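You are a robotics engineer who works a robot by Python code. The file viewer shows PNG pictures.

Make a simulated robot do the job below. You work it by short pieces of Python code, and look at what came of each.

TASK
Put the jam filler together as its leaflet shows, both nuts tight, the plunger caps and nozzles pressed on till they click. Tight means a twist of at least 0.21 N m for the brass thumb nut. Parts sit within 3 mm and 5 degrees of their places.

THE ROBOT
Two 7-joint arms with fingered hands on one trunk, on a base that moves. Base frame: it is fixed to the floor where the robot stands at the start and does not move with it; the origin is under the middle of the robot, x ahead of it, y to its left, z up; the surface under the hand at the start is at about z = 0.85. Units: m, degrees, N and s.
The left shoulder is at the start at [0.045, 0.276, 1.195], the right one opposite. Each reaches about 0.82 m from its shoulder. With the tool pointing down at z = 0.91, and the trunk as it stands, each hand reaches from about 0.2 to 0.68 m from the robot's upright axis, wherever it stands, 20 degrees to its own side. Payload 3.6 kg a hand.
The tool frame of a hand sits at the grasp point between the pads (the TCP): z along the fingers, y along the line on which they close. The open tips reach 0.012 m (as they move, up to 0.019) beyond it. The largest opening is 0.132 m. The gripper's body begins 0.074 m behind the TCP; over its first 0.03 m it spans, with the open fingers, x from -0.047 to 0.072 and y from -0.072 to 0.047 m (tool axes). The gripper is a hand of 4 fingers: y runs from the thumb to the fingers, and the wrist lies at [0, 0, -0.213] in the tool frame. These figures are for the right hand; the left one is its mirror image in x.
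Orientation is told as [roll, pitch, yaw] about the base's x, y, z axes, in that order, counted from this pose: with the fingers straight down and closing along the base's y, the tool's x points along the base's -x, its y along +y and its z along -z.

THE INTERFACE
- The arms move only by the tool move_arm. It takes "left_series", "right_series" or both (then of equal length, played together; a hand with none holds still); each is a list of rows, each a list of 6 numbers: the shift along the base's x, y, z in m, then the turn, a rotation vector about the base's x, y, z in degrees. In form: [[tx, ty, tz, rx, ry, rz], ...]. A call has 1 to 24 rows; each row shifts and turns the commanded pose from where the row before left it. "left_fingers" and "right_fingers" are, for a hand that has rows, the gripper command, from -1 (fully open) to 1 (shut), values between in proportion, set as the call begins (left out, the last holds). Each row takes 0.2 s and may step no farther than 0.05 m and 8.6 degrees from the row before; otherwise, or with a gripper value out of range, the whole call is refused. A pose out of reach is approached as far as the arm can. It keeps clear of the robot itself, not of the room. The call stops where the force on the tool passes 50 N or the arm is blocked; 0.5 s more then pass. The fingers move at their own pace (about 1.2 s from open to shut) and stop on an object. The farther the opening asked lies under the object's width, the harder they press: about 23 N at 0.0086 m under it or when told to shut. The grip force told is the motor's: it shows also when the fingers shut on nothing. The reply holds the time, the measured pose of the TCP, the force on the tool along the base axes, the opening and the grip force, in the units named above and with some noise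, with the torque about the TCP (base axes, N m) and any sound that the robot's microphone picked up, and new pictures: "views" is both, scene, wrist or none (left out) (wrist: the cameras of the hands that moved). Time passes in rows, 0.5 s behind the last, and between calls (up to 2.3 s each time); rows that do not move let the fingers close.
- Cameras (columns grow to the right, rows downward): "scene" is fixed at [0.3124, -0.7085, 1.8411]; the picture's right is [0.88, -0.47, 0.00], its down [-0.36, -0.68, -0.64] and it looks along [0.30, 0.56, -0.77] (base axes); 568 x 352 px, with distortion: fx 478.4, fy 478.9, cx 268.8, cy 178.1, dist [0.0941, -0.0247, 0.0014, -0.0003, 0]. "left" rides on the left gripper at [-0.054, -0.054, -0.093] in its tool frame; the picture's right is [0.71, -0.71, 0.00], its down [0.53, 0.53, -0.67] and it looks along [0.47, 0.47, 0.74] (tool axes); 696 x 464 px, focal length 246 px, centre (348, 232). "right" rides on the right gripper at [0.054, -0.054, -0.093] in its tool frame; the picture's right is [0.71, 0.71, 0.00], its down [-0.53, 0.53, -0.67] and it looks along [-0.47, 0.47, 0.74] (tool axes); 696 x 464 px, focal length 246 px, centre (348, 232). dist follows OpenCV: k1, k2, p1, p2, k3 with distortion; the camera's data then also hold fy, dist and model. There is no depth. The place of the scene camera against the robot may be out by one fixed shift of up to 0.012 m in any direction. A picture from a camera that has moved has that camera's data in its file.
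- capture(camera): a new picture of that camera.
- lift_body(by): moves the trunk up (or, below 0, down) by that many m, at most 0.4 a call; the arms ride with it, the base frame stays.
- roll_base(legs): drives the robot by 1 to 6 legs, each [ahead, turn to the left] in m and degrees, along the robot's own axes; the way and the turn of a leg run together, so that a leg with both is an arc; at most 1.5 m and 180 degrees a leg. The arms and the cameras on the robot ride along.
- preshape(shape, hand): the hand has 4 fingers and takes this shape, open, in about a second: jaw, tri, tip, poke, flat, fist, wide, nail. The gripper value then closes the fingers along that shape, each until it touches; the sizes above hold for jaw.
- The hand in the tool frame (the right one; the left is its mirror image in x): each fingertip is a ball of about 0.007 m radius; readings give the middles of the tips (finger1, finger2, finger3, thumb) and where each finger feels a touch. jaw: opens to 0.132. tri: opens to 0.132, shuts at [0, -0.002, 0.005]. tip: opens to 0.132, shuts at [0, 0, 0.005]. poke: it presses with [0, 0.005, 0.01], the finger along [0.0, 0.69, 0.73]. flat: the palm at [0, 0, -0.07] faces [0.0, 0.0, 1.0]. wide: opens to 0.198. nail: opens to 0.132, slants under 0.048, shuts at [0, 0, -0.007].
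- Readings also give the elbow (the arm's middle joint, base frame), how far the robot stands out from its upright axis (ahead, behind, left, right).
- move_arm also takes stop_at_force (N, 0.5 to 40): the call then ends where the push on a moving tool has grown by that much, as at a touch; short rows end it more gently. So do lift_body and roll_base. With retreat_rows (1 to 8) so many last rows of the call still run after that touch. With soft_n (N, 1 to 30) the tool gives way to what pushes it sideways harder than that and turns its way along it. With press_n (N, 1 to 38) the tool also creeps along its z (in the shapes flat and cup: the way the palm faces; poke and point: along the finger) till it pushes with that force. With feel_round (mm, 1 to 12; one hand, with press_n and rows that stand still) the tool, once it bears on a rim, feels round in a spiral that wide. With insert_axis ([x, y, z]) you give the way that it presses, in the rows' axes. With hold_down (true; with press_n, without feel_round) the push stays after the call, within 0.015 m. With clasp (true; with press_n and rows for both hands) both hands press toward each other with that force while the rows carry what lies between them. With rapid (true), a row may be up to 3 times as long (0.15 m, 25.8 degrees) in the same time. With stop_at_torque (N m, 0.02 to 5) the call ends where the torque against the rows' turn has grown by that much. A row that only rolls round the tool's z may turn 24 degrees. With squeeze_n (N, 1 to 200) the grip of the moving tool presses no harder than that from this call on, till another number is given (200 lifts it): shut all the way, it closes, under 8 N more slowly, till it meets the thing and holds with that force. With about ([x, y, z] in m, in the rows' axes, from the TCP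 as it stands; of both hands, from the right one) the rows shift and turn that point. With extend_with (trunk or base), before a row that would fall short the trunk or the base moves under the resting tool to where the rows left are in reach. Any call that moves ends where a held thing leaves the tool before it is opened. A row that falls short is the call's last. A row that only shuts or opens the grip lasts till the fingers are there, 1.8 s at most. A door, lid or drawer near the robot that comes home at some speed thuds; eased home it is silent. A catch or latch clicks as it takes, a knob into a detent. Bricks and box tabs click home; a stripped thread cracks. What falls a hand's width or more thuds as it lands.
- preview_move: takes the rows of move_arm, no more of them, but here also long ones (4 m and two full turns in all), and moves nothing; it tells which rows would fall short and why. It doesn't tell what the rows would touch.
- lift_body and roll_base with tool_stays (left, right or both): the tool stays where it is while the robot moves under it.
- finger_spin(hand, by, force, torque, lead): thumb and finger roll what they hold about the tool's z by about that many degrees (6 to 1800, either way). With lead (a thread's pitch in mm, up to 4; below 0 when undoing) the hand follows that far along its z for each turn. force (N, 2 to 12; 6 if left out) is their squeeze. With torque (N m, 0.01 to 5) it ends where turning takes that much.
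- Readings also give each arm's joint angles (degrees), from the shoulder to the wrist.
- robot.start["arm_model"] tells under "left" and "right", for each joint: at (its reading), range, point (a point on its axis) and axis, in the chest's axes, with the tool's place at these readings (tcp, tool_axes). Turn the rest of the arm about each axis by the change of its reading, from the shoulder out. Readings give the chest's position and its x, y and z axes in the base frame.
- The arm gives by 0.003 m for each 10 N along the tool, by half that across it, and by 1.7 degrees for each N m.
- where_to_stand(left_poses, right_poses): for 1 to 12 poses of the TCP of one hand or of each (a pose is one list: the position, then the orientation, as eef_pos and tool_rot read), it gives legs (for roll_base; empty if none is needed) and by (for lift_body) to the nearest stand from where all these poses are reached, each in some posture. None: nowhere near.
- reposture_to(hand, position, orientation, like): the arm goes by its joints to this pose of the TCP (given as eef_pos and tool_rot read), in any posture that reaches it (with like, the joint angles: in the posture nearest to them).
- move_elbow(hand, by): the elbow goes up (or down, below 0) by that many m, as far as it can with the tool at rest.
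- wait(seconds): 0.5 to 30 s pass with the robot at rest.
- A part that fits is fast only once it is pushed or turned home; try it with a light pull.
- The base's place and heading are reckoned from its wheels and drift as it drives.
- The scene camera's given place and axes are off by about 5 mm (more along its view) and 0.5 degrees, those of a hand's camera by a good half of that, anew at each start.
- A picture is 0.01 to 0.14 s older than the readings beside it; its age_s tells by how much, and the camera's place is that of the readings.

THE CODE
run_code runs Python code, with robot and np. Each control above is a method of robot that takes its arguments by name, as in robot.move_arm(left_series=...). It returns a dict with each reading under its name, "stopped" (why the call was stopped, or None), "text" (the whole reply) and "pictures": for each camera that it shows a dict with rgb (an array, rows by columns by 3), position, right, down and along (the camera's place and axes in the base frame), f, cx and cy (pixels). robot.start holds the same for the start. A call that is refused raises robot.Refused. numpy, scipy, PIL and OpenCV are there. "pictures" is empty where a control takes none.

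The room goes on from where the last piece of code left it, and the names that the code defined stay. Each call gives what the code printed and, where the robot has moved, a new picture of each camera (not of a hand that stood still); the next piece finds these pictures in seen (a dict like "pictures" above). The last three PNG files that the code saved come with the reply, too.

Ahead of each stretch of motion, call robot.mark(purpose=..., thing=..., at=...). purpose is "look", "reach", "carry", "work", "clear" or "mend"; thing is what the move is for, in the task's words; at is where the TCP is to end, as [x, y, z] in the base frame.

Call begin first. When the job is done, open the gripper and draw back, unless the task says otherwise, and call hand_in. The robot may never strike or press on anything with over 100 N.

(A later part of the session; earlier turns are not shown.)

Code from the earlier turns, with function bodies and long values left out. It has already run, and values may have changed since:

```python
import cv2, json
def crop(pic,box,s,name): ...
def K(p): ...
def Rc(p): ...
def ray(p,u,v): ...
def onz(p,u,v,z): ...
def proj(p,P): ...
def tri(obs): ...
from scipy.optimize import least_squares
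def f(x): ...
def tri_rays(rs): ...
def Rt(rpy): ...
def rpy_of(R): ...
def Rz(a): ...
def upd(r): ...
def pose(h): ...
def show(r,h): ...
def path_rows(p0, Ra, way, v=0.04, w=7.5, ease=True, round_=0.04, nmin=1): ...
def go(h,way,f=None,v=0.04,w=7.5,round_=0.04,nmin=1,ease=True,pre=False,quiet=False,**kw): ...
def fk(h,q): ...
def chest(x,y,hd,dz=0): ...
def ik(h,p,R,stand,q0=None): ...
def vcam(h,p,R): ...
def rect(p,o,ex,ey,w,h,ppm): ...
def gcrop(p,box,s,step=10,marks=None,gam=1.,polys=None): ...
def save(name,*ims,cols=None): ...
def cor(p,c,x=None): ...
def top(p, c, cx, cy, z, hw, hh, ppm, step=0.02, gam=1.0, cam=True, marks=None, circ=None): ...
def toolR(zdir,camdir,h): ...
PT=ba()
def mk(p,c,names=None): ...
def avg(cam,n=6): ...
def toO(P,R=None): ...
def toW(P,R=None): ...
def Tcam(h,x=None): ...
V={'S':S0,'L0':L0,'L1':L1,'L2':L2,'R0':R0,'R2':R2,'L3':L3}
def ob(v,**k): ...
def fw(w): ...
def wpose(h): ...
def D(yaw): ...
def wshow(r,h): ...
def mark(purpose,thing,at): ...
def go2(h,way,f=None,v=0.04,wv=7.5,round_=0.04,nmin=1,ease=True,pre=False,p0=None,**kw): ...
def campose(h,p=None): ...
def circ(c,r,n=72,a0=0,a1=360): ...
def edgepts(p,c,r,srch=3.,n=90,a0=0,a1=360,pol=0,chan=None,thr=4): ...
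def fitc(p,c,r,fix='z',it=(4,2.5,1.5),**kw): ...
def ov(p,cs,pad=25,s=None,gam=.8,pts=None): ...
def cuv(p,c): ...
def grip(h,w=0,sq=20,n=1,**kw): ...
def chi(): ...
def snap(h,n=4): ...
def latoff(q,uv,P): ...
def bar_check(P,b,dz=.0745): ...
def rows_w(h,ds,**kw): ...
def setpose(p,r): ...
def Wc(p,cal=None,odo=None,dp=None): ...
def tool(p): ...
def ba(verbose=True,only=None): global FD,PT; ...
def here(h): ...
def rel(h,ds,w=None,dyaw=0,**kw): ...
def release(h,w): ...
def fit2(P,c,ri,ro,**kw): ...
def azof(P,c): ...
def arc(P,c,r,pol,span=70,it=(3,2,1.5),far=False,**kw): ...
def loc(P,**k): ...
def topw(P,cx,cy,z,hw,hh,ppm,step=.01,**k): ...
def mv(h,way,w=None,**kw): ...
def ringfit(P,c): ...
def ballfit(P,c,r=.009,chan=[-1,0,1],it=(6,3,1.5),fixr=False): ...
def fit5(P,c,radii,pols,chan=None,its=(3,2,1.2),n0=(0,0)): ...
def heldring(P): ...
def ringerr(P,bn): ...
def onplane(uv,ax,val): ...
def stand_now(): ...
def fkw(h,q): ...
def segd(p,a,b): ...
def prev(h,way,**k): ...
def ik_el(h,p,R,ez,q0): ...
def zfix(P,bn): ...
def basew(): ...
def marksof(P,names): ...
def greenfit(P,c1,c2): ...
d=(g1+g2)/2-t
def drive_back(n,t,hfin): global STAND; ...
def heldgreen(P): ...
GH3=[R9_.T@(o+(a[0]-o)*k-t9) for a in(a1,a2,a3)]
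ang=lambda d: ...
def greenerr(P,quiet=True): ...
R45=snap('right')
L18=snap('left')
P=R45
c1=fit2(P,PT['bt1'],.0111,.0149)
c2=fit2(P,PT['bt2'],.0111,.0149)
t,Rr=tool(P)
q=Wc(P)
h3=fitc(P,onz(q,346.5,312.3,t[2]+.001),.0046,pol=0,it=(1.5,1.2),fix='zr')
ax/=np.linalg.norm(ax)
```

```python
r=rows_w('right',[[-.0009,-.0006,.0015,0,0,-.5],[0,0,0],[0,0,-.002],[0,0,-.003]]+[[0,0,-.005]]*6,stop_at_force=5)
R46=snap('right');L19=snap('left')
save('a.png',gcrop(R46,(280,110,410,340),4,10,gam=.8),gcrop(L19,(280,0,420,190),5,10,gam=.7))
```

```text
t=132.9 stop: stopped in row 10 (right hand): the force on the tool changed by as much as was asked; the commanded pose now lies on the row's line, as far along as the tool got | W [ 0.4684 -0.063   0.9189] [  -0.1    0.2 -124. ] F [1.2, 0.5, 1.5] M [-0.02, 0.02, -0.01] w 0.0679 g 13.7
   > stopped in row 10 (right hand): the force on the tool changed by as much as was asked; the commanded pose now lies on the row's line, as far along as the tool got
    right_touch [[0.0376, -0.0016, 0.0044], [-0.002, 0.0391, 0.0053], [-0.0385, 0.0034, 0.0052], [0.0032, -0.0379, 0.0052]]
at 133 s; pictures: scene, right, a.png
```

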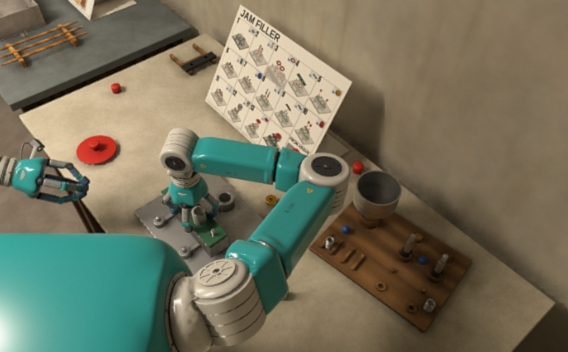

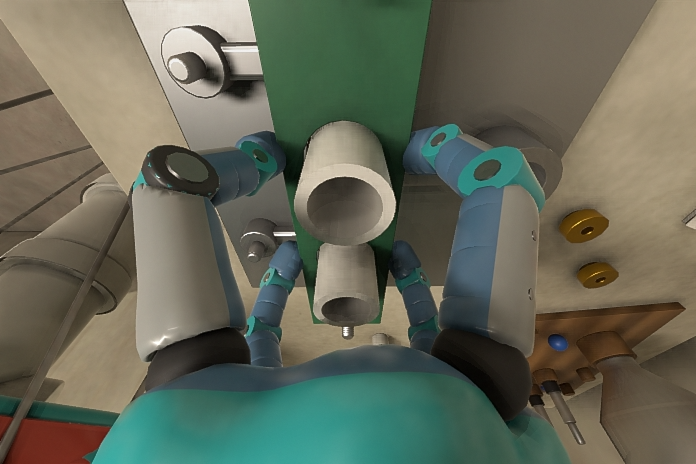

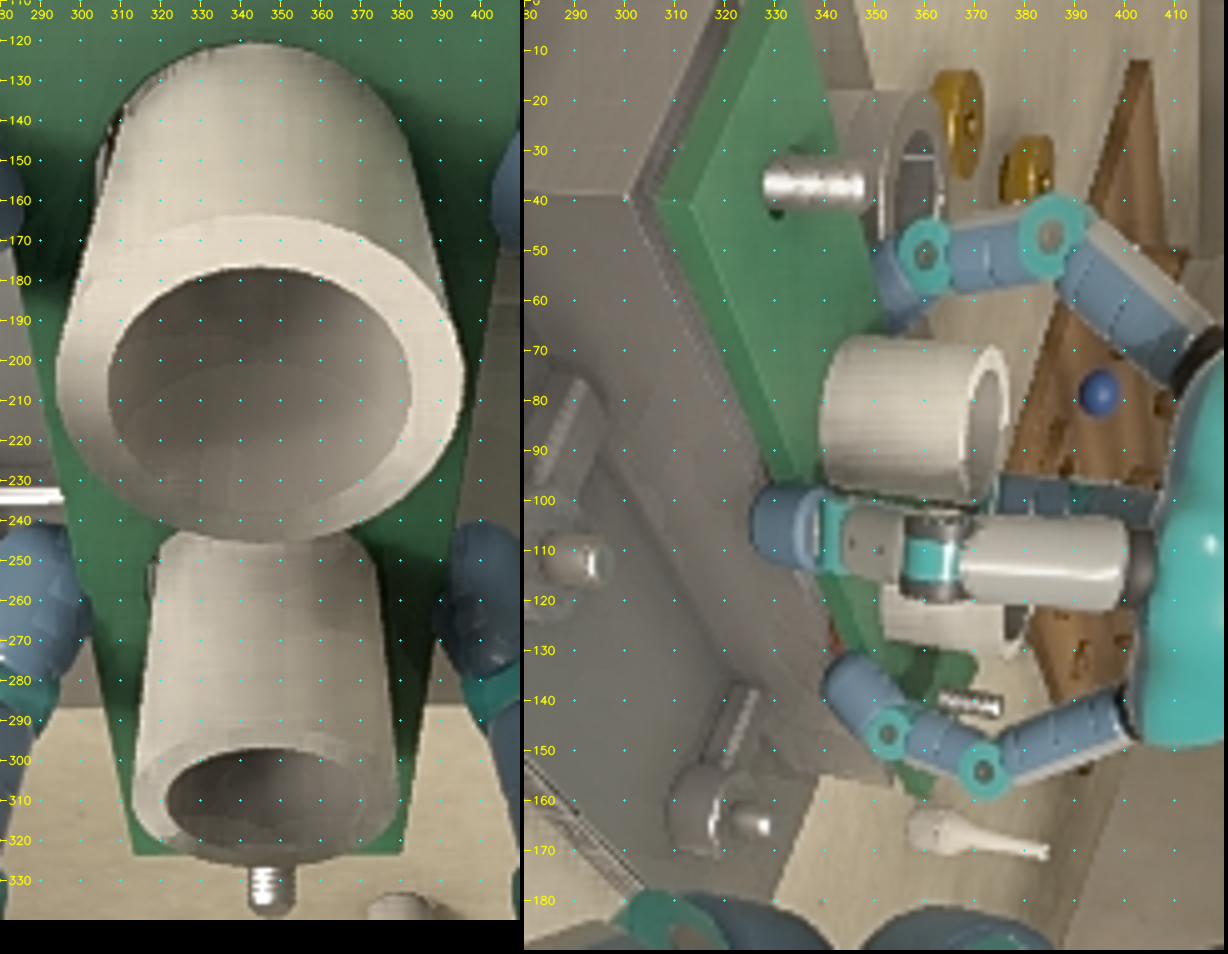

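```python
p0=toW(here('right')[0])
mark('clear','clamp plate',p0+[.03,0,.075]);r=release('right',.088)
r=mv('right',[(p0+[0,0,.05],D(236)),(p0+[.04,-.005,.08],D(245))],round_=.02)
R47=snap('right');L20=snap('left')
b=PT['nut1'];yw=281
mark('reach','brass thumb nut',[b[0],b[1],.863])
r=upd(robot.preshape(shape='tip',hand='right'));print(r['right_fingertips'])
way=[([b[0]-.03,b[1],.985],D(yw)),([b[0],b[1],.93],D(yw)),([b[0],b[1],.888],D(yw))]
if mv('right',way,pre=True):
    r=mv('right',way,w=.04,round_=.04);print(r['right_fingertips'])
    R48=snap('right')
    save('a.png',gcrop(R48,(280,120,410,250),6,gam=.7),gcrop(L20,(280,0,420,190),4,10,gam=.7))
```

```text
t=134.3 stop: None | W [ 0.4683 -0.063   0.9186] [  -0.1    0.2 -124. ] F [0.3, -0.4, 0.4] M [0.03, 0.03, -0.04] w 0.0883 g 0.2
t=135.6 stop: None | W [ 0.5084 -0.0684  0.9995] [  -0.2   -0.1 -115.1] F [-0.5, 0.3, 0.4] M [0.02, 0.03, -0.01] w 0.0883 g 0.1
[[0.0938, -0.0004, -0.007], [0.0, 0.0717, 0.0059], [-0.0935, 0.0004, -0.007], [0.0003, -0.0734, 0.0039]]
9 rows; every row is in reach
t=138.8 stop: None | W [ 0.6662 -0.0766  0.8877] [  0.1   0.1 -78.7] F [-0.7, -0.3, 0.0] M [0.0, -0.01, 0.02] w 0.0393 g 0.1
[[0.097, 0.0, -0.0084], [0.0, 0.0212, 0.0025], [-0.0934, -0.0005, -0.0058], [-0.0007, -0.0239, 0.003]]
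at 139 s; pictures: scene, right, a.png
```

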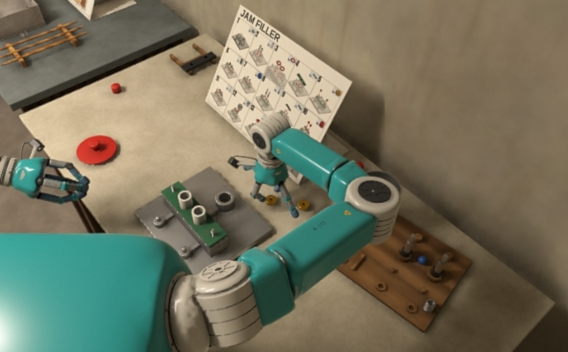

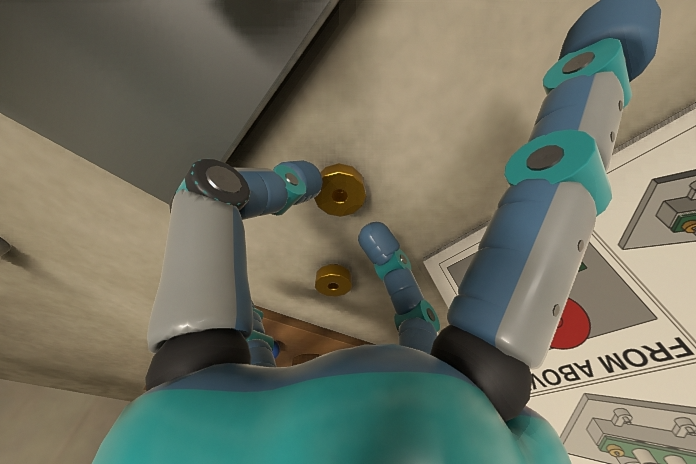

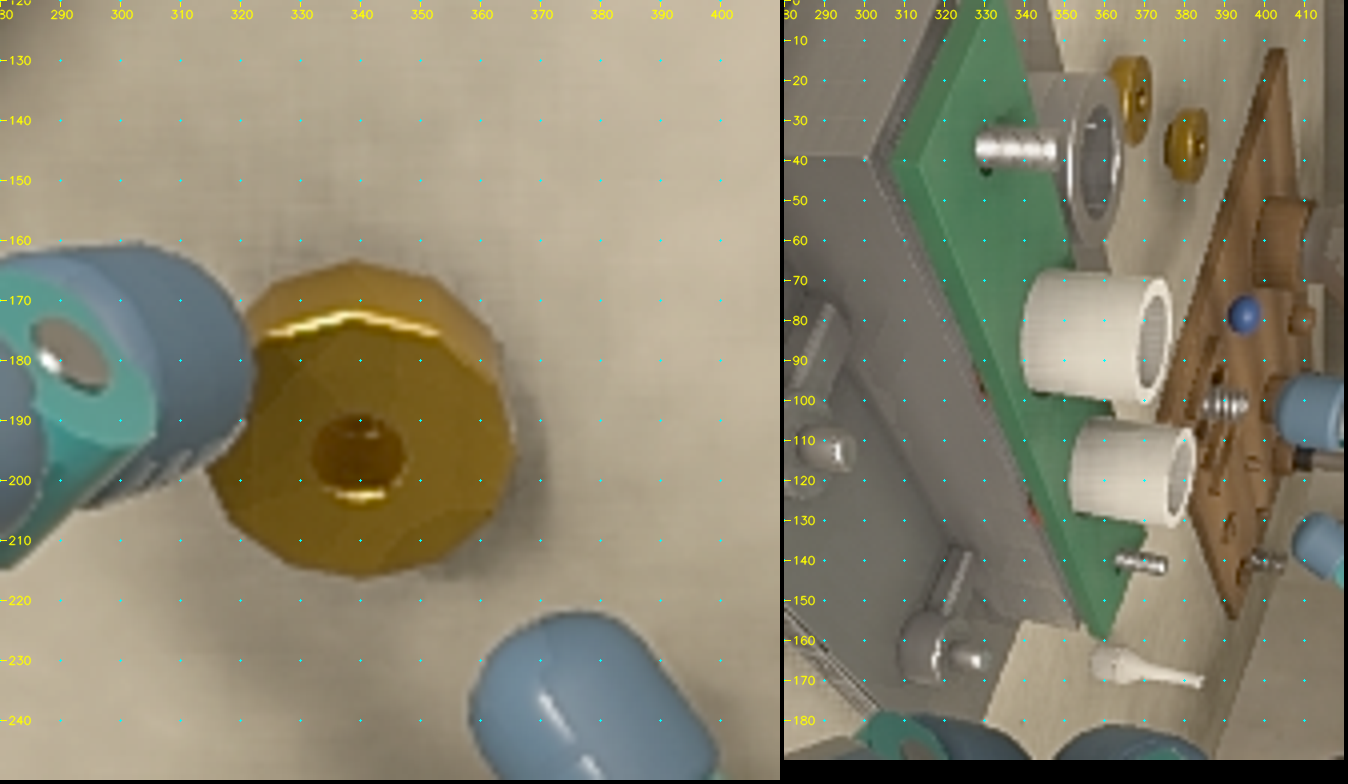

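```python
BRS=[.6,.4,-1]
def nutfit(P,c,show=True):
    a=arc(P,c,.0142,-1,far=True,span=100,it=(8,4,2),chan=BRS)
    az=azof(P,np.array(c))+180;b=fitc(P,a[0],.0142,pol=-1,chan=BRS,a0=az-105,a1=az+105,it=(2,1.5))
    h=fitc(P,a[0],.0043,pol=1,it=(2,1.5))
    if show: print(a,b,h,sep='\n')
    return a[0]
c=nutfit(R48,PT['nut1']);t,Rr=tool(R48)
for dz in(.010,.012,.014): print(dz,arc(R48,c-[0,0,dz],.0142,-1,span=50,chan=BRS,it=(3,2))[0]-c)
d=c-t;print(d)
r=rows_w('right',[[d[0]*.8,d[1]*.8,-.009],[0,0,-.009],[0,0,d[2]+.018]],w=.047);print(r['right_fingertips'])
R49=snap('right');c=nutfit(R49,PT['nut1']);t,Rr=tool(R49);print(Rr.T@(c-t))
```

```text
(array([ 0.6661, -0.0787,  0.8644]), 0.0142, 81, 0.13)
(array([ 0.6666, -0.0789,  0.8644]), np.float64(0.013739469672361105), 81, 0.08)
(array([ 0.6664, -0.079 ,  0.8644]), np.float64(0.004154140715430099), 90, 0.06)
0.01 [ 0.0008 -0.0009 -0.01  ]
0.012 [ 0.0016 -0.0015 -0.012 ]
Traceback (most recent call last):
  File "code95", line 10, in <module>
    for dz in(.010,.012,.014): print(dz,arc(R48,c-[0,0,dz],.0142,-1,span=50,chan=BRS,it=(3,2))[0]-c)
                                        ~~~^^^^^^^^^^^^^^^^^^^^^^^^^^^^^^^^^^^^^^^^^^^^^^^^^^^
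  File "code38", line 4, in arc
    az=azof(P,np.array(c))+(180 if far else 0);return fitc(P,c,r,fix='zr',pol=pol,a0=az-span,a1=az+span,it=it,**kw)
                                                      ~~~~^^^^^^^^^^^^^^^^^^^^^^^^^^^^^^^^^^^^^^^^^^^^^^^^^^^^^^^^^
  File "code22", line 27, in fitc
    s=least_squares(f,[c[0],c[1],r] if fix=='z' else c if fix=='r' else c[:2],loss='cauchy',f_scale=.25,x_scale=.001);c,r=un(s.x)
  File "code22", line 26, in f
    cc,rr=un(x);P=o+rays*((cc[2]-o[2])/rays[:,2])[:,None];return (np.linalg.norm(P[:,:2]-cc[:2],axis=1)-rr)*1000
                                       ~~~~^^^^^
IndexError: too many indices for array: array is 1-dimensional, but 2 were indexed
at 139 s; pictures: none, as the robot has not moved
```

```python
def nutfit(P,c,show=True):
    a=arc(P,c,.01374,-1,far=True,span=100,it=(8,4,2),chan=BRS)
    h=fitc(P,a[0],.00415,pol=1,it=(2,1.5))
    if show: print(a,h)
    return (a[0]+h[0])/2 if h[2]>40 and np.linalg.norm(a[0]-h[0])<.0008 else a[0]
c=nutfit(R48,PT['nut1']);t,Rr=tool(R48);d=c-t;print(d)
r=rows_w('right',[[d[0]*.8,d[1]*.8,-.009],[0,0,-.009]],w=.047);print(r['right_fingertips'])
R49=snap('right');c=nutfit(R49,PT['nut1']);t,Rr=tool(R49);print(Rr.T@(c-t));d=c-t
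r=rows_w('right',[[d[0],d[1],d[2]/2],[0,0,d[2]/2]],stop_at_force=2.5)
R50=snap('right');c=nutfit(R50,PT['nut1']);t,Rr=tool(R50);print(Rr.T@(c-t),r['right_fingertips'])
```

```text
(array([ 0.6666, -0.0789,  0.8644]), 0.01374, 83, 0.11) (array([ 0.6664, -0.079 ,  0.8644]), np.float64(0.0041515339592324), 90, 0.06)
[ 0.0002 -0.003  -0.023 ]
t=139.6 stop: None | W [ 0.6672 -0.0808  0.8689] [  0.1   0.1 -78.7] F [0.2, -0.1, -0.2] M [-0.02, 0.0, 0.0] w 0.0474 g 0.1
[[0.097, 0.0, -0.0084], [0.0001, 0.0298, 0.0048], [-0.0923, 0.0004, -0.0066], [-0.0002, -0.0297, 0.0047]]
(array([ 0.6661, -0.0804,  0.8644]), 0.01374, 90, 0.14) (array([ 0.6659, -0.0803,  0.8644]), np.float64(0.004171259664120383), 85, 0.09)
[-0.0004 -0.0012  0.0038]
t=140.3 stop: None | W [ 0.6666 -0.0814  0.8661] [  0.1   0.1 -78.7] F [-0.1, -1.1, -0.4] M [0.04, 0.0, 0.01] w 0.0474 g 0.0
(array([ 0.6661, -0.0807,  0.8644]), 0.01374, 90, 0.14) (array([ 0.666 , -0.0807,  0.8644]), np.float64(0.004126819013711529), 90, 0.13)
[ 0.001  -0.0002  0.0008] [[0.097, 0.0, -0.0084], [0.0001, 0.0298, 0.0048], [-0.0923, 0.0004, -0.0066], [-0.0002, -0.0297, 0.0047]]
at 140 s; pictures: scene, right
```

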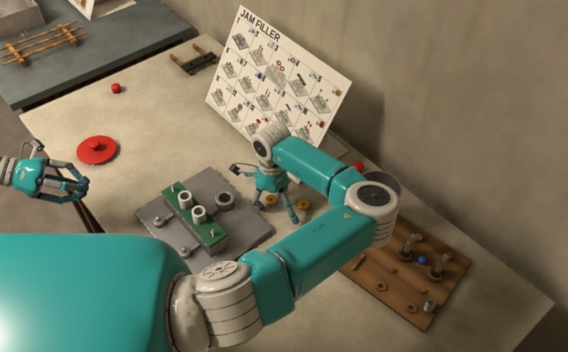

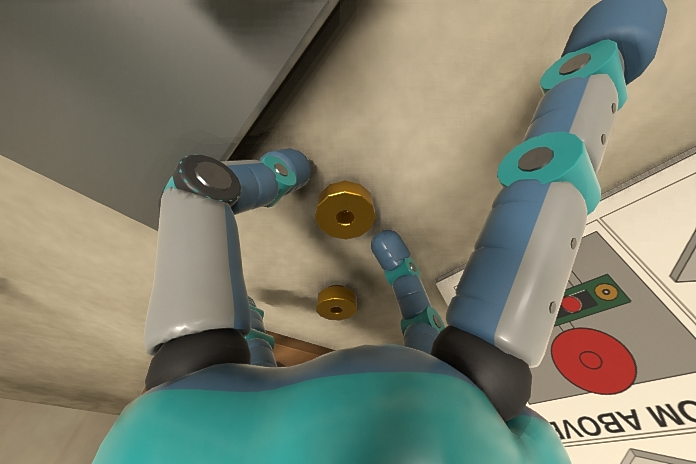

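```python
d=c-t
r=rows_w('right',[[d[0],d[1],0],[0,0,0]],w=0,squeeze_n=8)
if r['right_grip_force']<5: r=grip('right',0,8)
print(r['right_fingertips'])
R51=snap('right');c=nutfit(R51,PT['nut1']);t,Rr=tool(R51);HN=Rr.T@(c-t);print(HN)
save('a.png',gcrop(R51,(280,150,410,270),6,gam=.7))
```

```text
t=141.2 stop: None | W [ 0.6676 -0.0806  0.8648] [  0.1   0.2 -78.7] F [-0.6, 0.1, 0.5] M [0.02, 0.01, 0.01] w 0.0288 g 0.0
t=142.0 stop: None | W [ 0.6677 -0.0807  0.8646] [  0.1   0.2 -78.7] F [-0.1, -0.3, 0.4] M [0.03, -0.03, -0.01] w 0.0236 g 8.8
    right_touch [None, [0.0001, 0.014, 0.005], None, [0.0001, -0.0132, 0.005]]
[[0.0907, 0.0001, -0.0051], [-0.0009, 0.0198, 0.0051], [-0.0893, 0.0, -0.0036], [-0.0001, -0.017, 0.005]]
(array([ 0.6685, -0.0806,  0.8644]), 0.01374, 90, 0.14) (array([ 0.6684, -0.0806,  0.8644]), np.float64(0.004105650366885594), 90, 0.14)
[-0.0008  0.0009  0.    ]
at 142 s; pictures: scene, right, a.png
```

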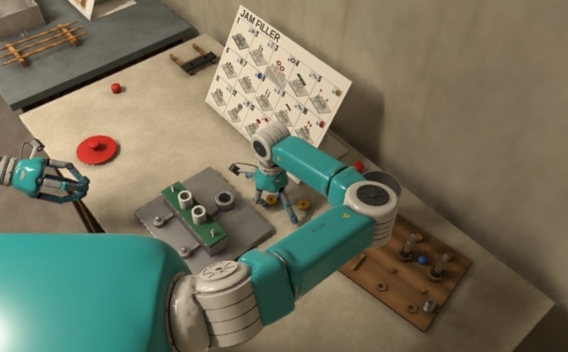

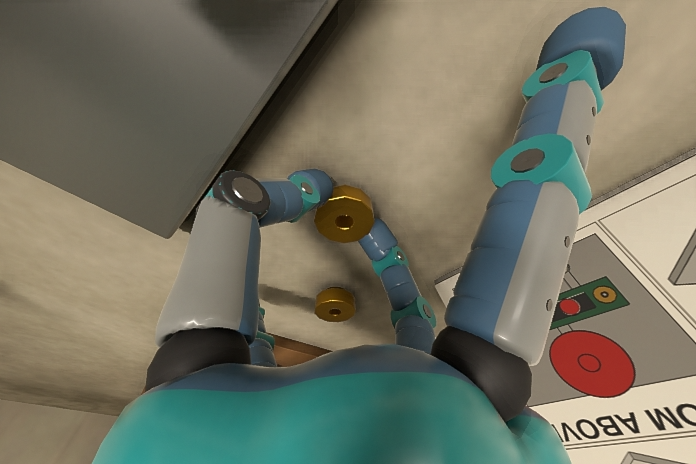

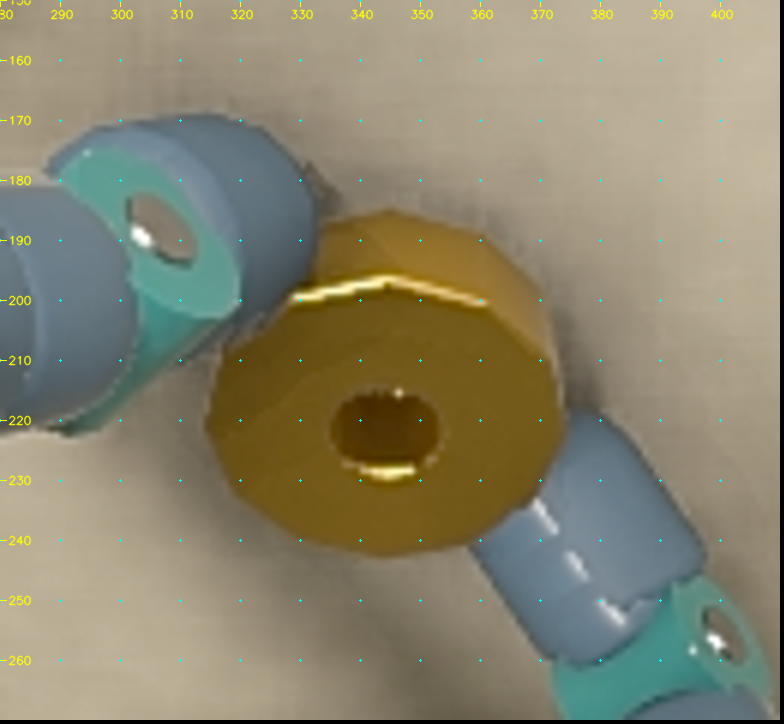

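```python
yw=251;p0=toW(here('right')[0]);tg=PT['studL']+[0,0,.019]-D(yw)@HN
way=[(p0+[0,0,.06],D(281)),(p0+[-.05,.02,.125],D(275)),([tg[0]+.005,tg[1],.99],D(yw)),(tg,D(yw))]
if mv('right',way,pre=True):
    mark('carry','brass thumb nut',PT['studL']+[0,0,.01])
    r=mv('right',way,round_=.03,v=.035);print(r['right_fingertips'],r['right_joint angles'])
    R52=snap('right');L21=snap('left')
    save('a.png',gcrop(R52,(270,120,420,330),4.5,gam=.7),gcrop(L21,(300,0,410,90),8,10,gam=.7))
```

```text
10 rows; every row is in reach
t=144.7 stop: None | W [0.4505 0.021  0.9577] [  -0.1    0.  -109.1] F [0.0, -0.6, -0.3] M [-0.02, 0.0, 0.02] w 0.0233 g 8.2
    right_touch [None, [0.0001, 0.0142, 0.0045], None, [-0.0004, -0.013, 0.0044]]
[[0.0797, 0.0, 0.0026], [0.0002, 0.018, 0.0053], [-0.0838, 0.0005, 0.0004], [-0.0001, -0.017, 0.005]] [75.8, 36.0, -63.7, 96.6, -97.7, 95.6, -26.6]
at 145 s; pictures: scene, right, a.png
```

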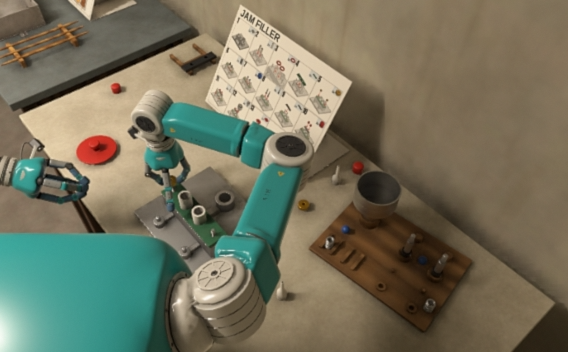

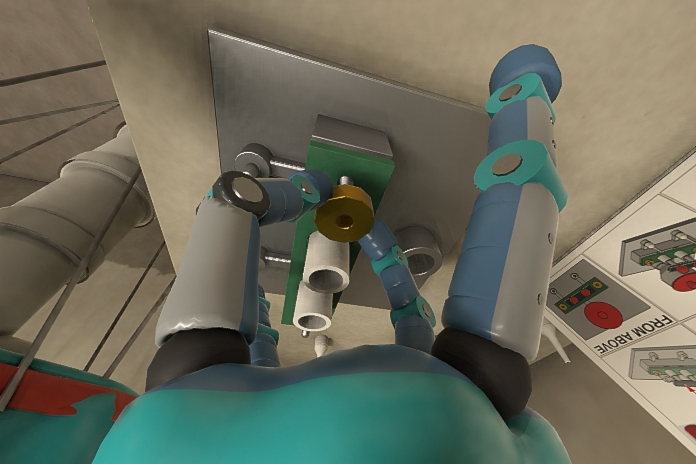

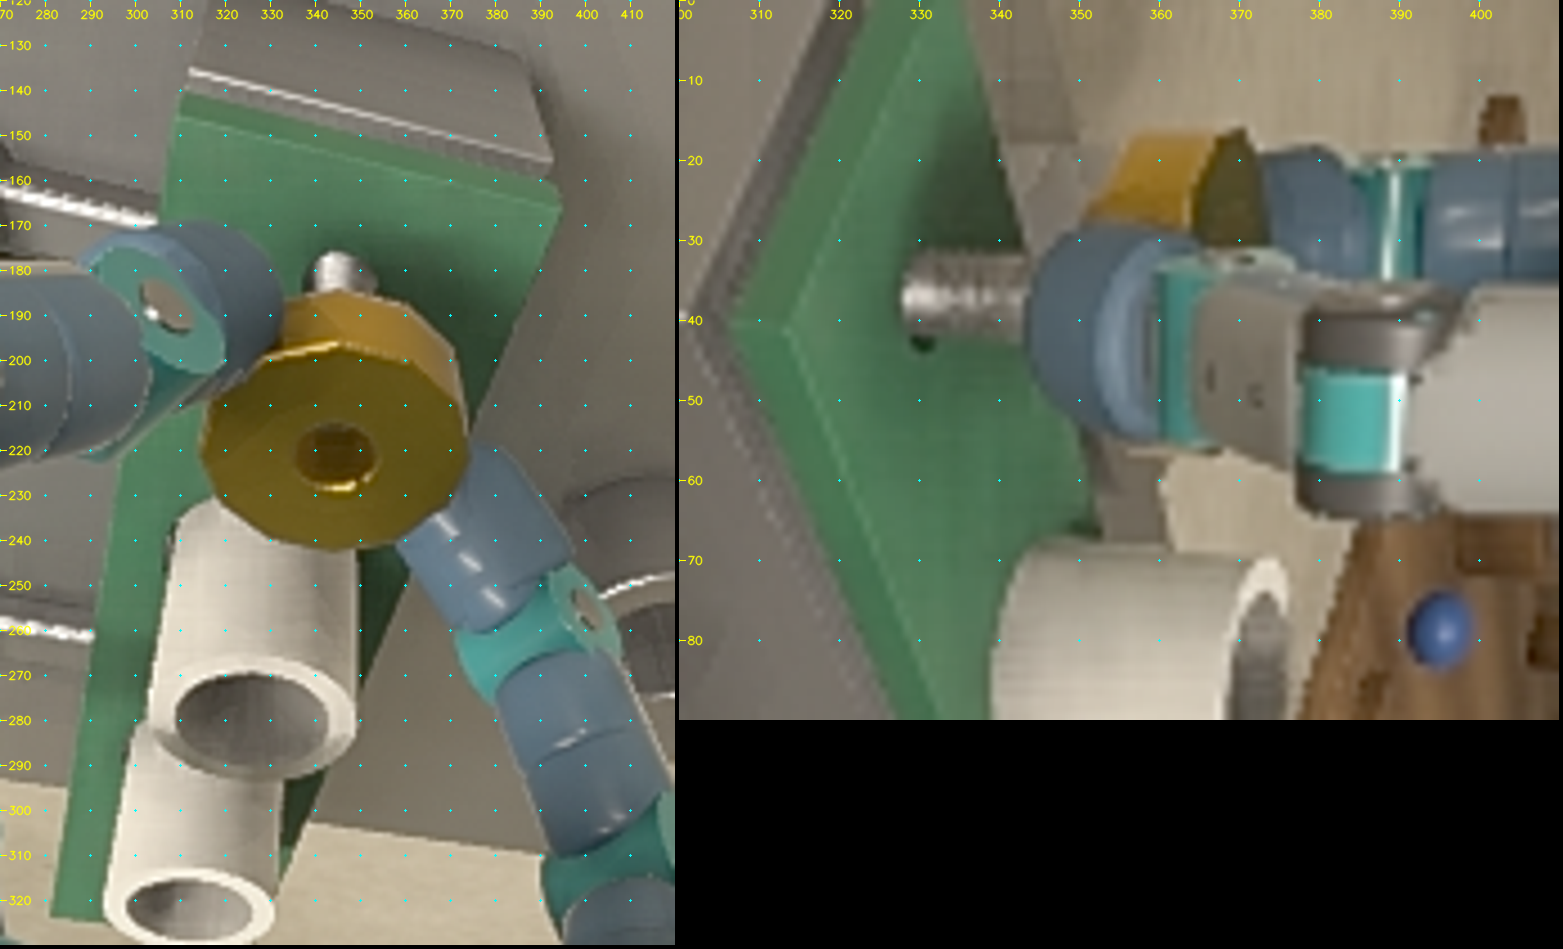

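```python
P=R52
save('a.png',gcrop(P,(195,15,245,55),8,10,marks=marksof(P,['pFL']),gam=.8),gcrop(P,(295,125,405,195),8,10,marks=marksof(P,['bFL','bBL']),gam=.8),gcrop(P,(290,315,320,345),8,10,marks=marksof(P,['studR']),gam=.8))
def patch(P,c,hw=.012,ppm=2500):
    im=rect(Wc(P)|{'rgb':P['rgb']},np.array([c[0]+hw,c[1]+hw,c[2]]),np.array([0,-1.,0]),np.array([-1.,0,0]),2*hw,2*hw,ppm).astype(np.float32)
    im=np.log(im+12);return cv2.GaussianBlur(im,(0,0),1.0)-cv2.GaussianBlur(im,(0,0),6)
def track(Pr,Pn,pts,hw=.009,sr=.005,ppm=2500,show=True):
    Pn['dp']=np.zeros(3);obs=[]
    for c in pts:
        a=patch(Pr,c,hw,ppm);b=patch(Pn,c,hw+sr,ppm);m=cv2.matchTemplate(b,a,cv2.TM_CCOEFF_NORMED);j,i=np.unravel_index(m.argmax(),m.shape)
        if m.max()<.55 or not(0<i<m.shape[1]-1 and 0<j<m.shape[0]-1): obs.append(None);continue
        di=.5*(m[j,i-1]-m[j,i+1])/(m[j,i-1]-2*m[j,i]+m[j,i+1]);dj=.5*(m[j-1,i]-m[j+1,i])/(m[j-1,i]-2*m[j,i]+m[j+1,i])
        obs.append((c,proj(Wc(Pn),np.array(c)+[sr-(j+dj)/ppm,sr-(i+di)/ppm,0])[0],m.max()))
    o=[x for x in obs if x is not None];N=np.array([x[0] for x in o]);U=np.array([x[1] for x in o])
    s=least_squares(lambda x:np.r_[((proj(Wc(Pn,dp=x),N)-U)/.3).ravel(),x/.001],np.zeros(3),x_scale=.001,loss='cauchy',f_scale=2);Pn['dp']=s.x
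    if show: print('track dp',np.round(s.x*1000,2),'ncc',[None if x is None else round(float(x[2]),2) for x in obs],'res',np.round(s.fun[:-3]*.3,1))
c1=fit2(P,PT['bt1'],.0111,.0149);c2=fit2(P,PT['bt2'],.0111,.0149);print(c1,c2)
```

```text
(array([ 0.4634, -0.0332,  0.9506]), array([ 0.4637, -0.034 ,  0.9499]), (np.float64(0.01486), np.float64(0.01095), 61, 85, 0.08, 0.07)) (array([ 0.4746, -0.0892,  0.9499]), array([ 0.4748, -0.09  ,  0.9496]), (np.float64(0.01489), np.float64(0.011), 83, 90, 0.11, 0.12))
at 145 s; pictures: a.png
```

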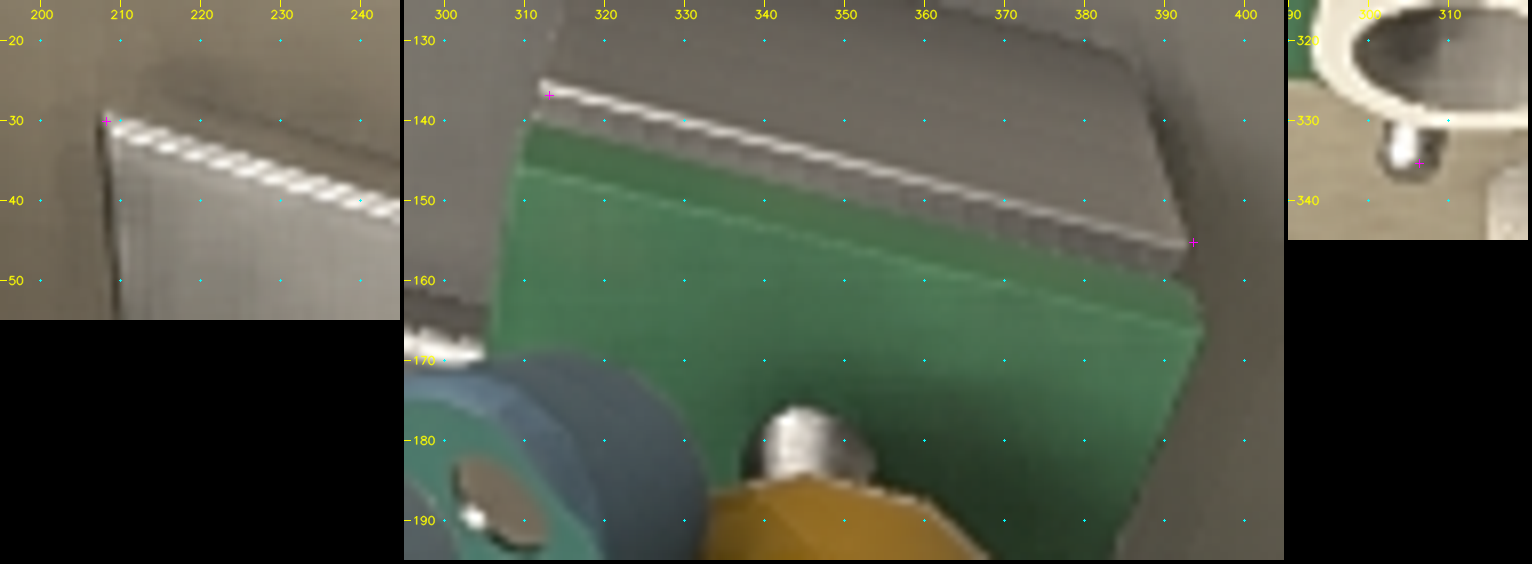

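```python
V['R52']=P;ob('R52',pFL=(208.5,30.3),bFL=(312,135.8),bBL=(393.3,155.9),studR=(305.3,335.6),bt1=cuv(P,c1[0]),bt2=cuv(P,c2[0]))
ba(False,['studL','studR','bFL','bBL','bt1','bt2']);print(P['dp'])
t,Rr=tool(P);c=nutfit(P,t+Rr@HN);HN=Rr.T@(c-t);print(HN,'err',(c-PT['studL'])*1000)
print('stud base seen',proj(Wc(P),np.r_[PT['studL'][:2],.9183]),arc(P,np.r_[PT['studL'][:2],.9183],.0046,0,span=80,it=(2,1.2)))
gc=[onz(Wc(P),309.3,146,.9183),onz(Wc(P),394.8,166.3,.9183)];print(gc)
TP=[PT['pFL'],PT['bFL'],PT['bBL'],gc[1],PT['bt1'],PT['bt2']]
e=c-PT['studL']
r=rows_w('right',[[-e[0]*.8,-e[1]*.8,-.004],[0,0,-(e[2]-.0125-.004)],[0,0,0]])
R53=snap('right');track(R52,R53,TP);t,Rr=tool(R53);c=nutfit(R53,t+Rr@HN);e=c-PT['studL'];print('err',e*1000)
```

```text
scene [ 6.1989 -0.897   3.2606] [-0.5749  0.412   0.4733]
left [ 1.7366 -0.5989  0.805 ] [-0.0305 -0.047  -0.1218]
right [1.6058 0.4332 3.9218] [-0.0104  0.1027  0.2621]
odo 3 [-0.0028  0.0037] -1.9115417920714644
studL [0.4532 0.0199 0.9365] {}
bFL [0.4253 0.0318 0.9057] {'S': [-0.6, -0.8]}
studR [ 0.4858 -0.1406  0.9362] {'S': [0.1, -1.0], 'R0': [-0.6, 0.7], 'L15': [-1.0, 0.0]}
bBL [0.4738 0.0419 0.9047] {}
bt1 [ 0.4642 -0.0325  0.9509] {}
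bt2 [ 0.4751 -0.0872  0.9507] {}
[ 0.0006  0.0001 -0.0002]
(array([0.4515, 0.0215, 0.9571]), 0.01374, 90, 0.14) (array([0.4514, 0.0213, 0.9571]), np.float64(0.004073187010287685), 90, 0.1)
[-0.0006  0.0009  0.    ] err [-1.8009  1.4631 20.6193]
stud base seen [[346.7946 182.6719]] (array([0.4527, 0.0192, 0.9183]), 0.0046, 59, 0.14)
[array([0.4254, 0.0314, 0.9183]), array([0.4732, 0.0414, 0.9183])]
t=145.4 stop: None | W [0.4525 0.0181 0.9481] [  -0.2    0.  -108.9] F [-1.9, 0.7, 0.3] M [-0.02, -0.02, -0.02] w 0.0233 g 8.9
    right_touch [None, [-0.0002, 0.0144, 0.0056], None, [0.0002, -0.0129, 0.0047]]
track dp [ 0.3   0.36 -0.13] ncc [None, 0.97, 0.93, 0.92, 0.62, 0.77] res [ 0.5  0.  -0.3 -0.2 -0.1 -0.1 -0.2  0.2  0.4  0.1]
(array([0.4535, 0.0193, 0.9478]), 0.01374, 90, 0.14) (array([0.4534, 0.019 , 0.9478]), np.float64(0.0040277259383723), 90, 0.09)
err [ 0.2221 -0.8073 11.319 ]
at 145 s; pictures: scene, right
```

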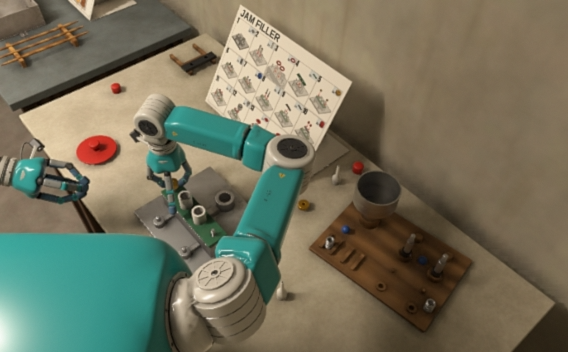

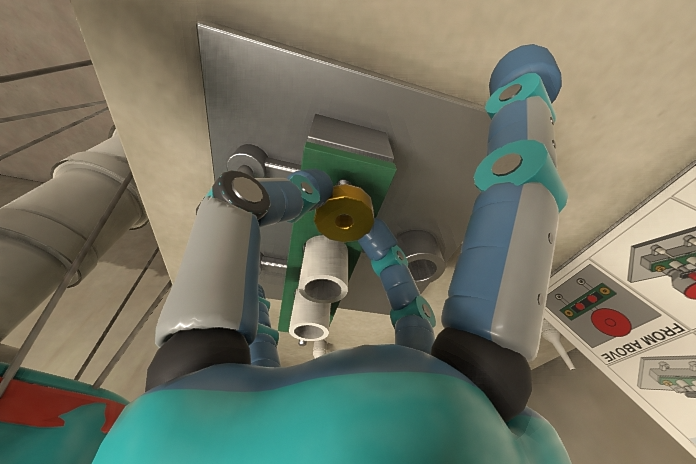

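```python
r=rows_w('right',[[-.0002,.0007,0],[0,0,0],[0,0,-.002],[0,0,-.002],[0,0,-.002],[0,0,-.002]],stop_at_force=3)
R54=snap('right');L22=snap('left');track(R52,R54,TP);t,Rr=tool(R54);c=nutfit(R54,t+Rr@HN);e=c-PT['studL'];print('err',e*1000)
save('a.png',gcrop(R54,(290,150,400,260),6,gam=.7),gcrop(L22,(300,0,410,90),7,10,gam=.7))
```

```text
t=147.0 stop: None | W [0.453  0.0201 0.9424] [  -0.2    0.1 -108.9] F [-0.7, 0.3, -0.6] M [0.01, 0.02, 0.04] w 0.0228 g 8.1
    right_touch [None, [-0.0009, 0.0146, 0.0059], None, [-0.0006, -0.0128, 0.0044]]
track dp [ 0.37 -0.4   0.15] ncc [None, 0.94, 0.92, 0.9, 0.62, 0.76] res [ 0.3 -0.2 -0.6 -0.4 -0.2  0.4  0.1  0.1  0.2  0.2]
(array([0.4537, 0.0189, 0.9417]), 0.01374, 90, 0.14) (array([0.4537, 0.0191, 0.9417]), np.float64(0.004132598751925891), 90, 0.06)
err [ 0.4849 -0.9318  5.1938]
at 147 s; pictures: scene, right, a.png
```

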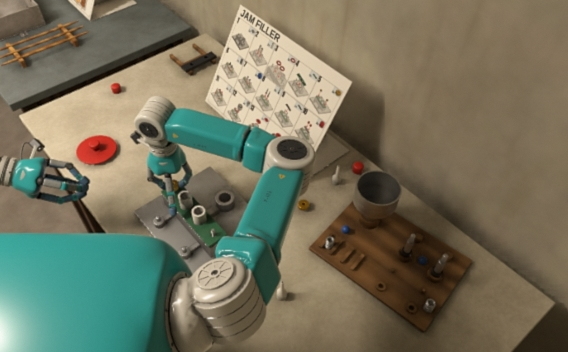

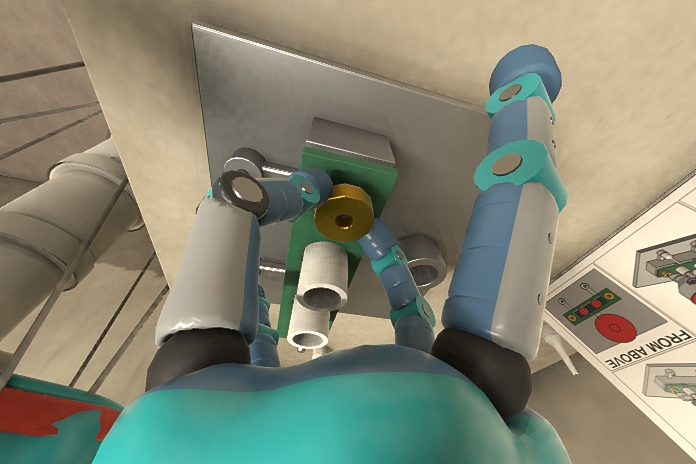

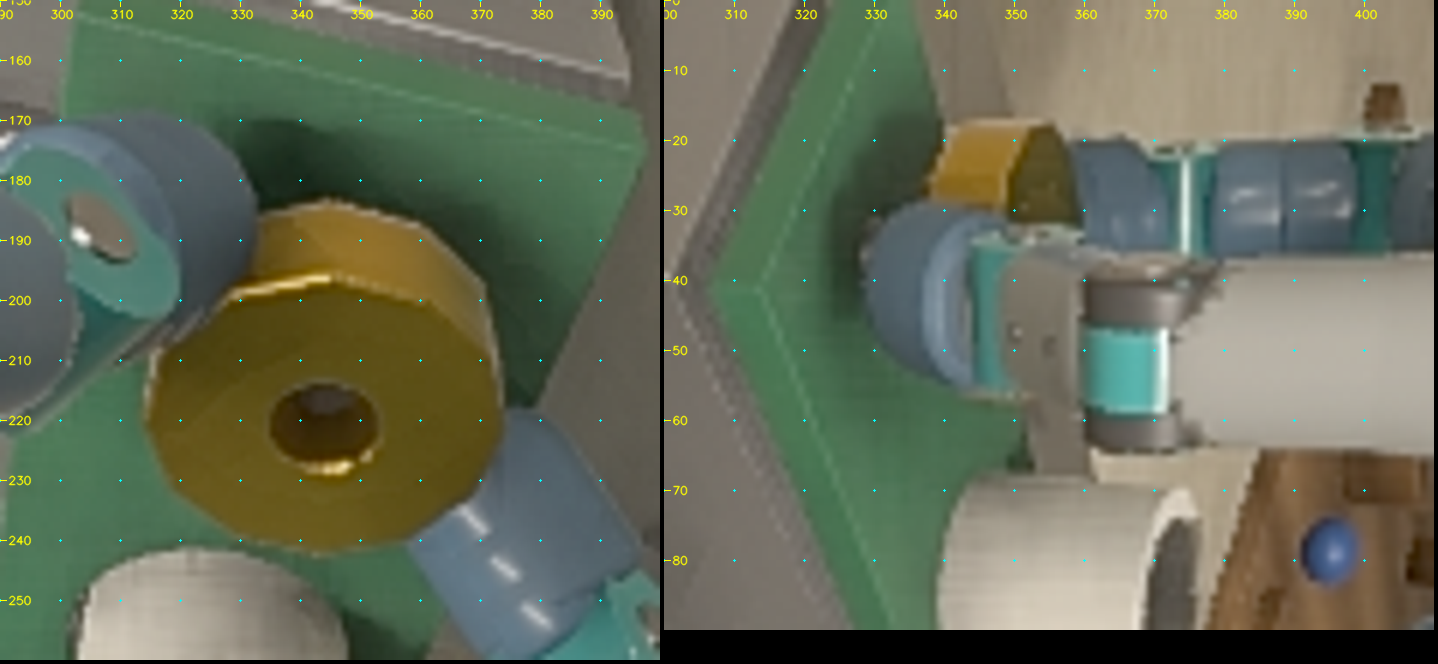

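```python
r=rows_w('right',[[0,0,-.002]]*6,stop_at_force=3)
R55=snap('right');L23=snap('left');track(R52,R55,TP);t,Rr=tool(R55);c=nutfit(R55,t+Rr@HN);e=c-PT['studL'];print('err',e*1000)
save('a.png',gcrop(R55,(290,150,400,260),6,gam=.7),gcrop(L23,(300,0,410,90),7,10,gam=.7))
```

```text
t=148.3 stop: stopped in row 4 (right hand): the force on the tool changed by as much as was asked; the commanded pose now lies on the row's line, as far along as the tool got | W [0.4535 0.0197 0.938 ] [  -0.3    0.  -108.9] F [-2.0, 1.7, 0.7] M [-0.01, 0.04, 0.0] w 0.0228 g 8.7
   > stopped in row 4 (right hand): the force on the tool changed by as much as was asked; the commanded pose now lies on the row's line, as far along as the tool got
    right_touch [None, [0.0, 0.013, 0.0055], None, [0.0003, -0.0136, 0.0053]]
track dp [ 0.42 -0.03  0.33] ncc [None, 0.92, 0.91, 0.89, 0.59, 0.76] res [ 0.6 -0.2 -0.5 -0.6 -0.1  0.3  0.   0.2  0.1  0.1]
(array([0.4532, 0.0192, 0.9379]), 0.01374, 90, 0.14) (array([0.453 , 0.0197, 0.9379]), np.float64(0.004347774318705612), 49, 0.06)
err [-0.0815 -0.4685  1.4232]
at 148 s; pictures: scene, right, a.png
```

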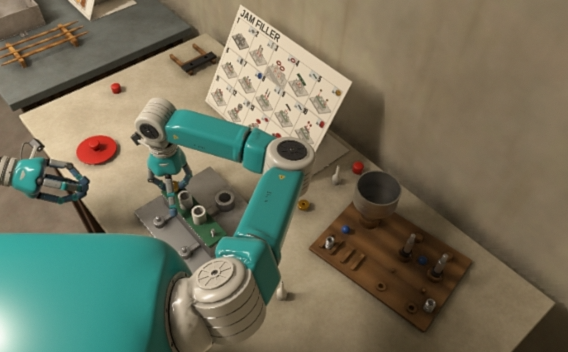

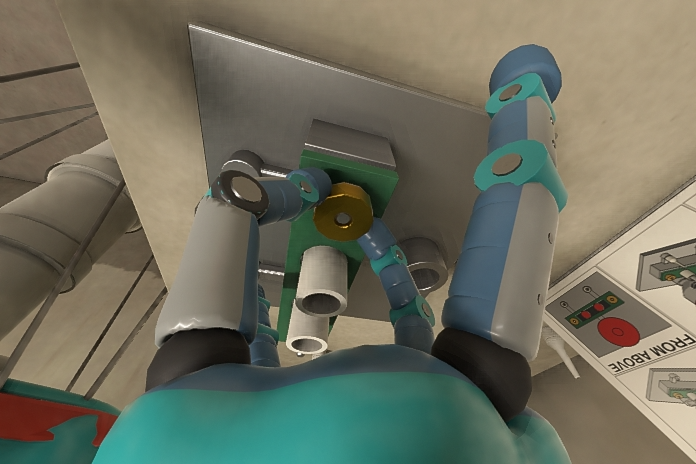

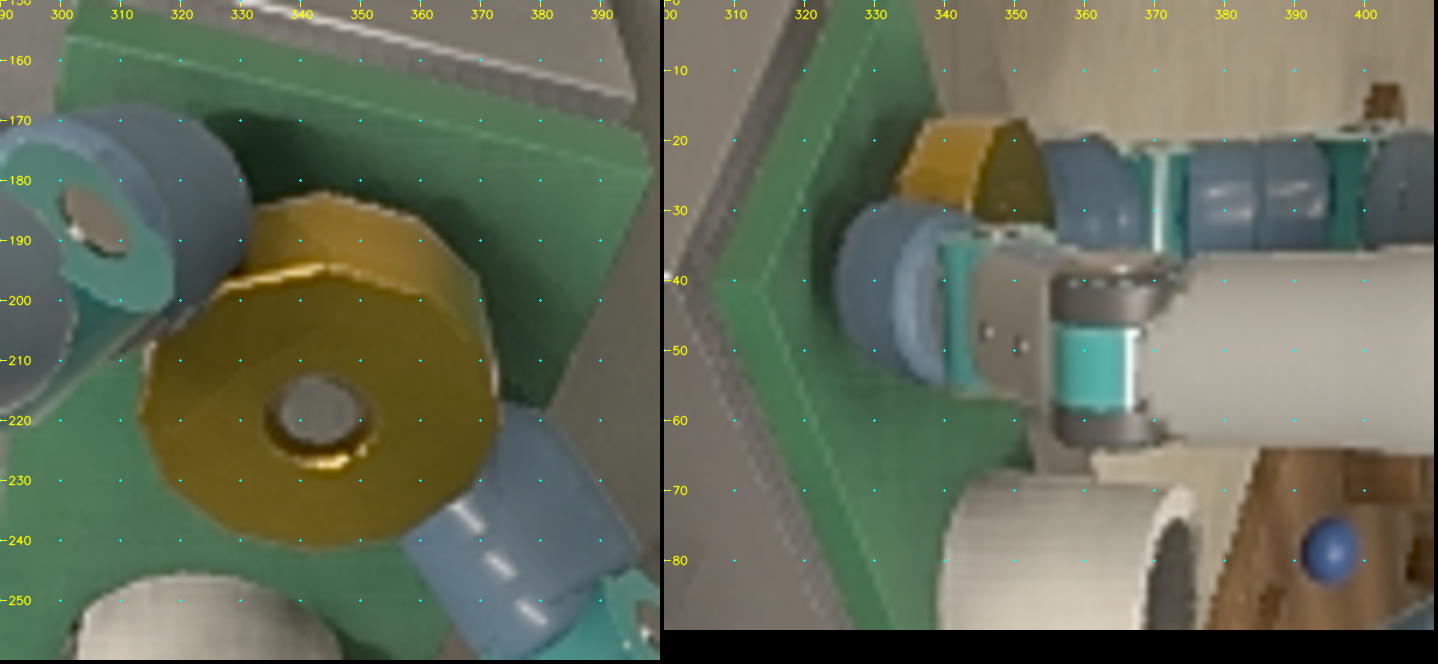

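```python
mark('work','brass thumb nut',np.r_[PT['studL'][:2],.929])
r=upd(robot.finger_spin(hand='right',by=30,force=5,torque=.08,lead=1.25));wshow(r,'right');print(r['right_fingertips'],r['right_joint angles'],[ (k,r[k]) for k in r if k not in robot.start])
R56=snap('right');L24=snap('left')
save('a.png',gcrop(R56,(270,130,420,280),5,gam=.7),gcrop(L24,(300,0,410,90),7,10,gam=.7))
```

```text
t=154.1 stop: None | W [0.4543 0.0188 0.9364] [   0.1   -0.3 -138.9] F [0.8, 0.4, -0.7] M [0.02, 0.0, -0.01] w 0.0333 g 0.3
   > fingers rolled: 30.0
   > strokes: 1
[[0.0967, 0.0001, -0.0094], [0.0003, 0.0226, 0.0048], [-0.0953, -0.0002, -0.0078], [0.0007, -0.0227, 0.005]] [74.1, 36.2, -65.0, 96.7, -99.1, 94.0, 2.9] [('left_mean force', [0.03, -0.01, 0.09]), ('right_mean force', [-0.44, 0.52, 0.74]), ('fingers rolled', 30.0), ('strokes', 1)]
at 154 s; pictures: scene, right, a.png
```

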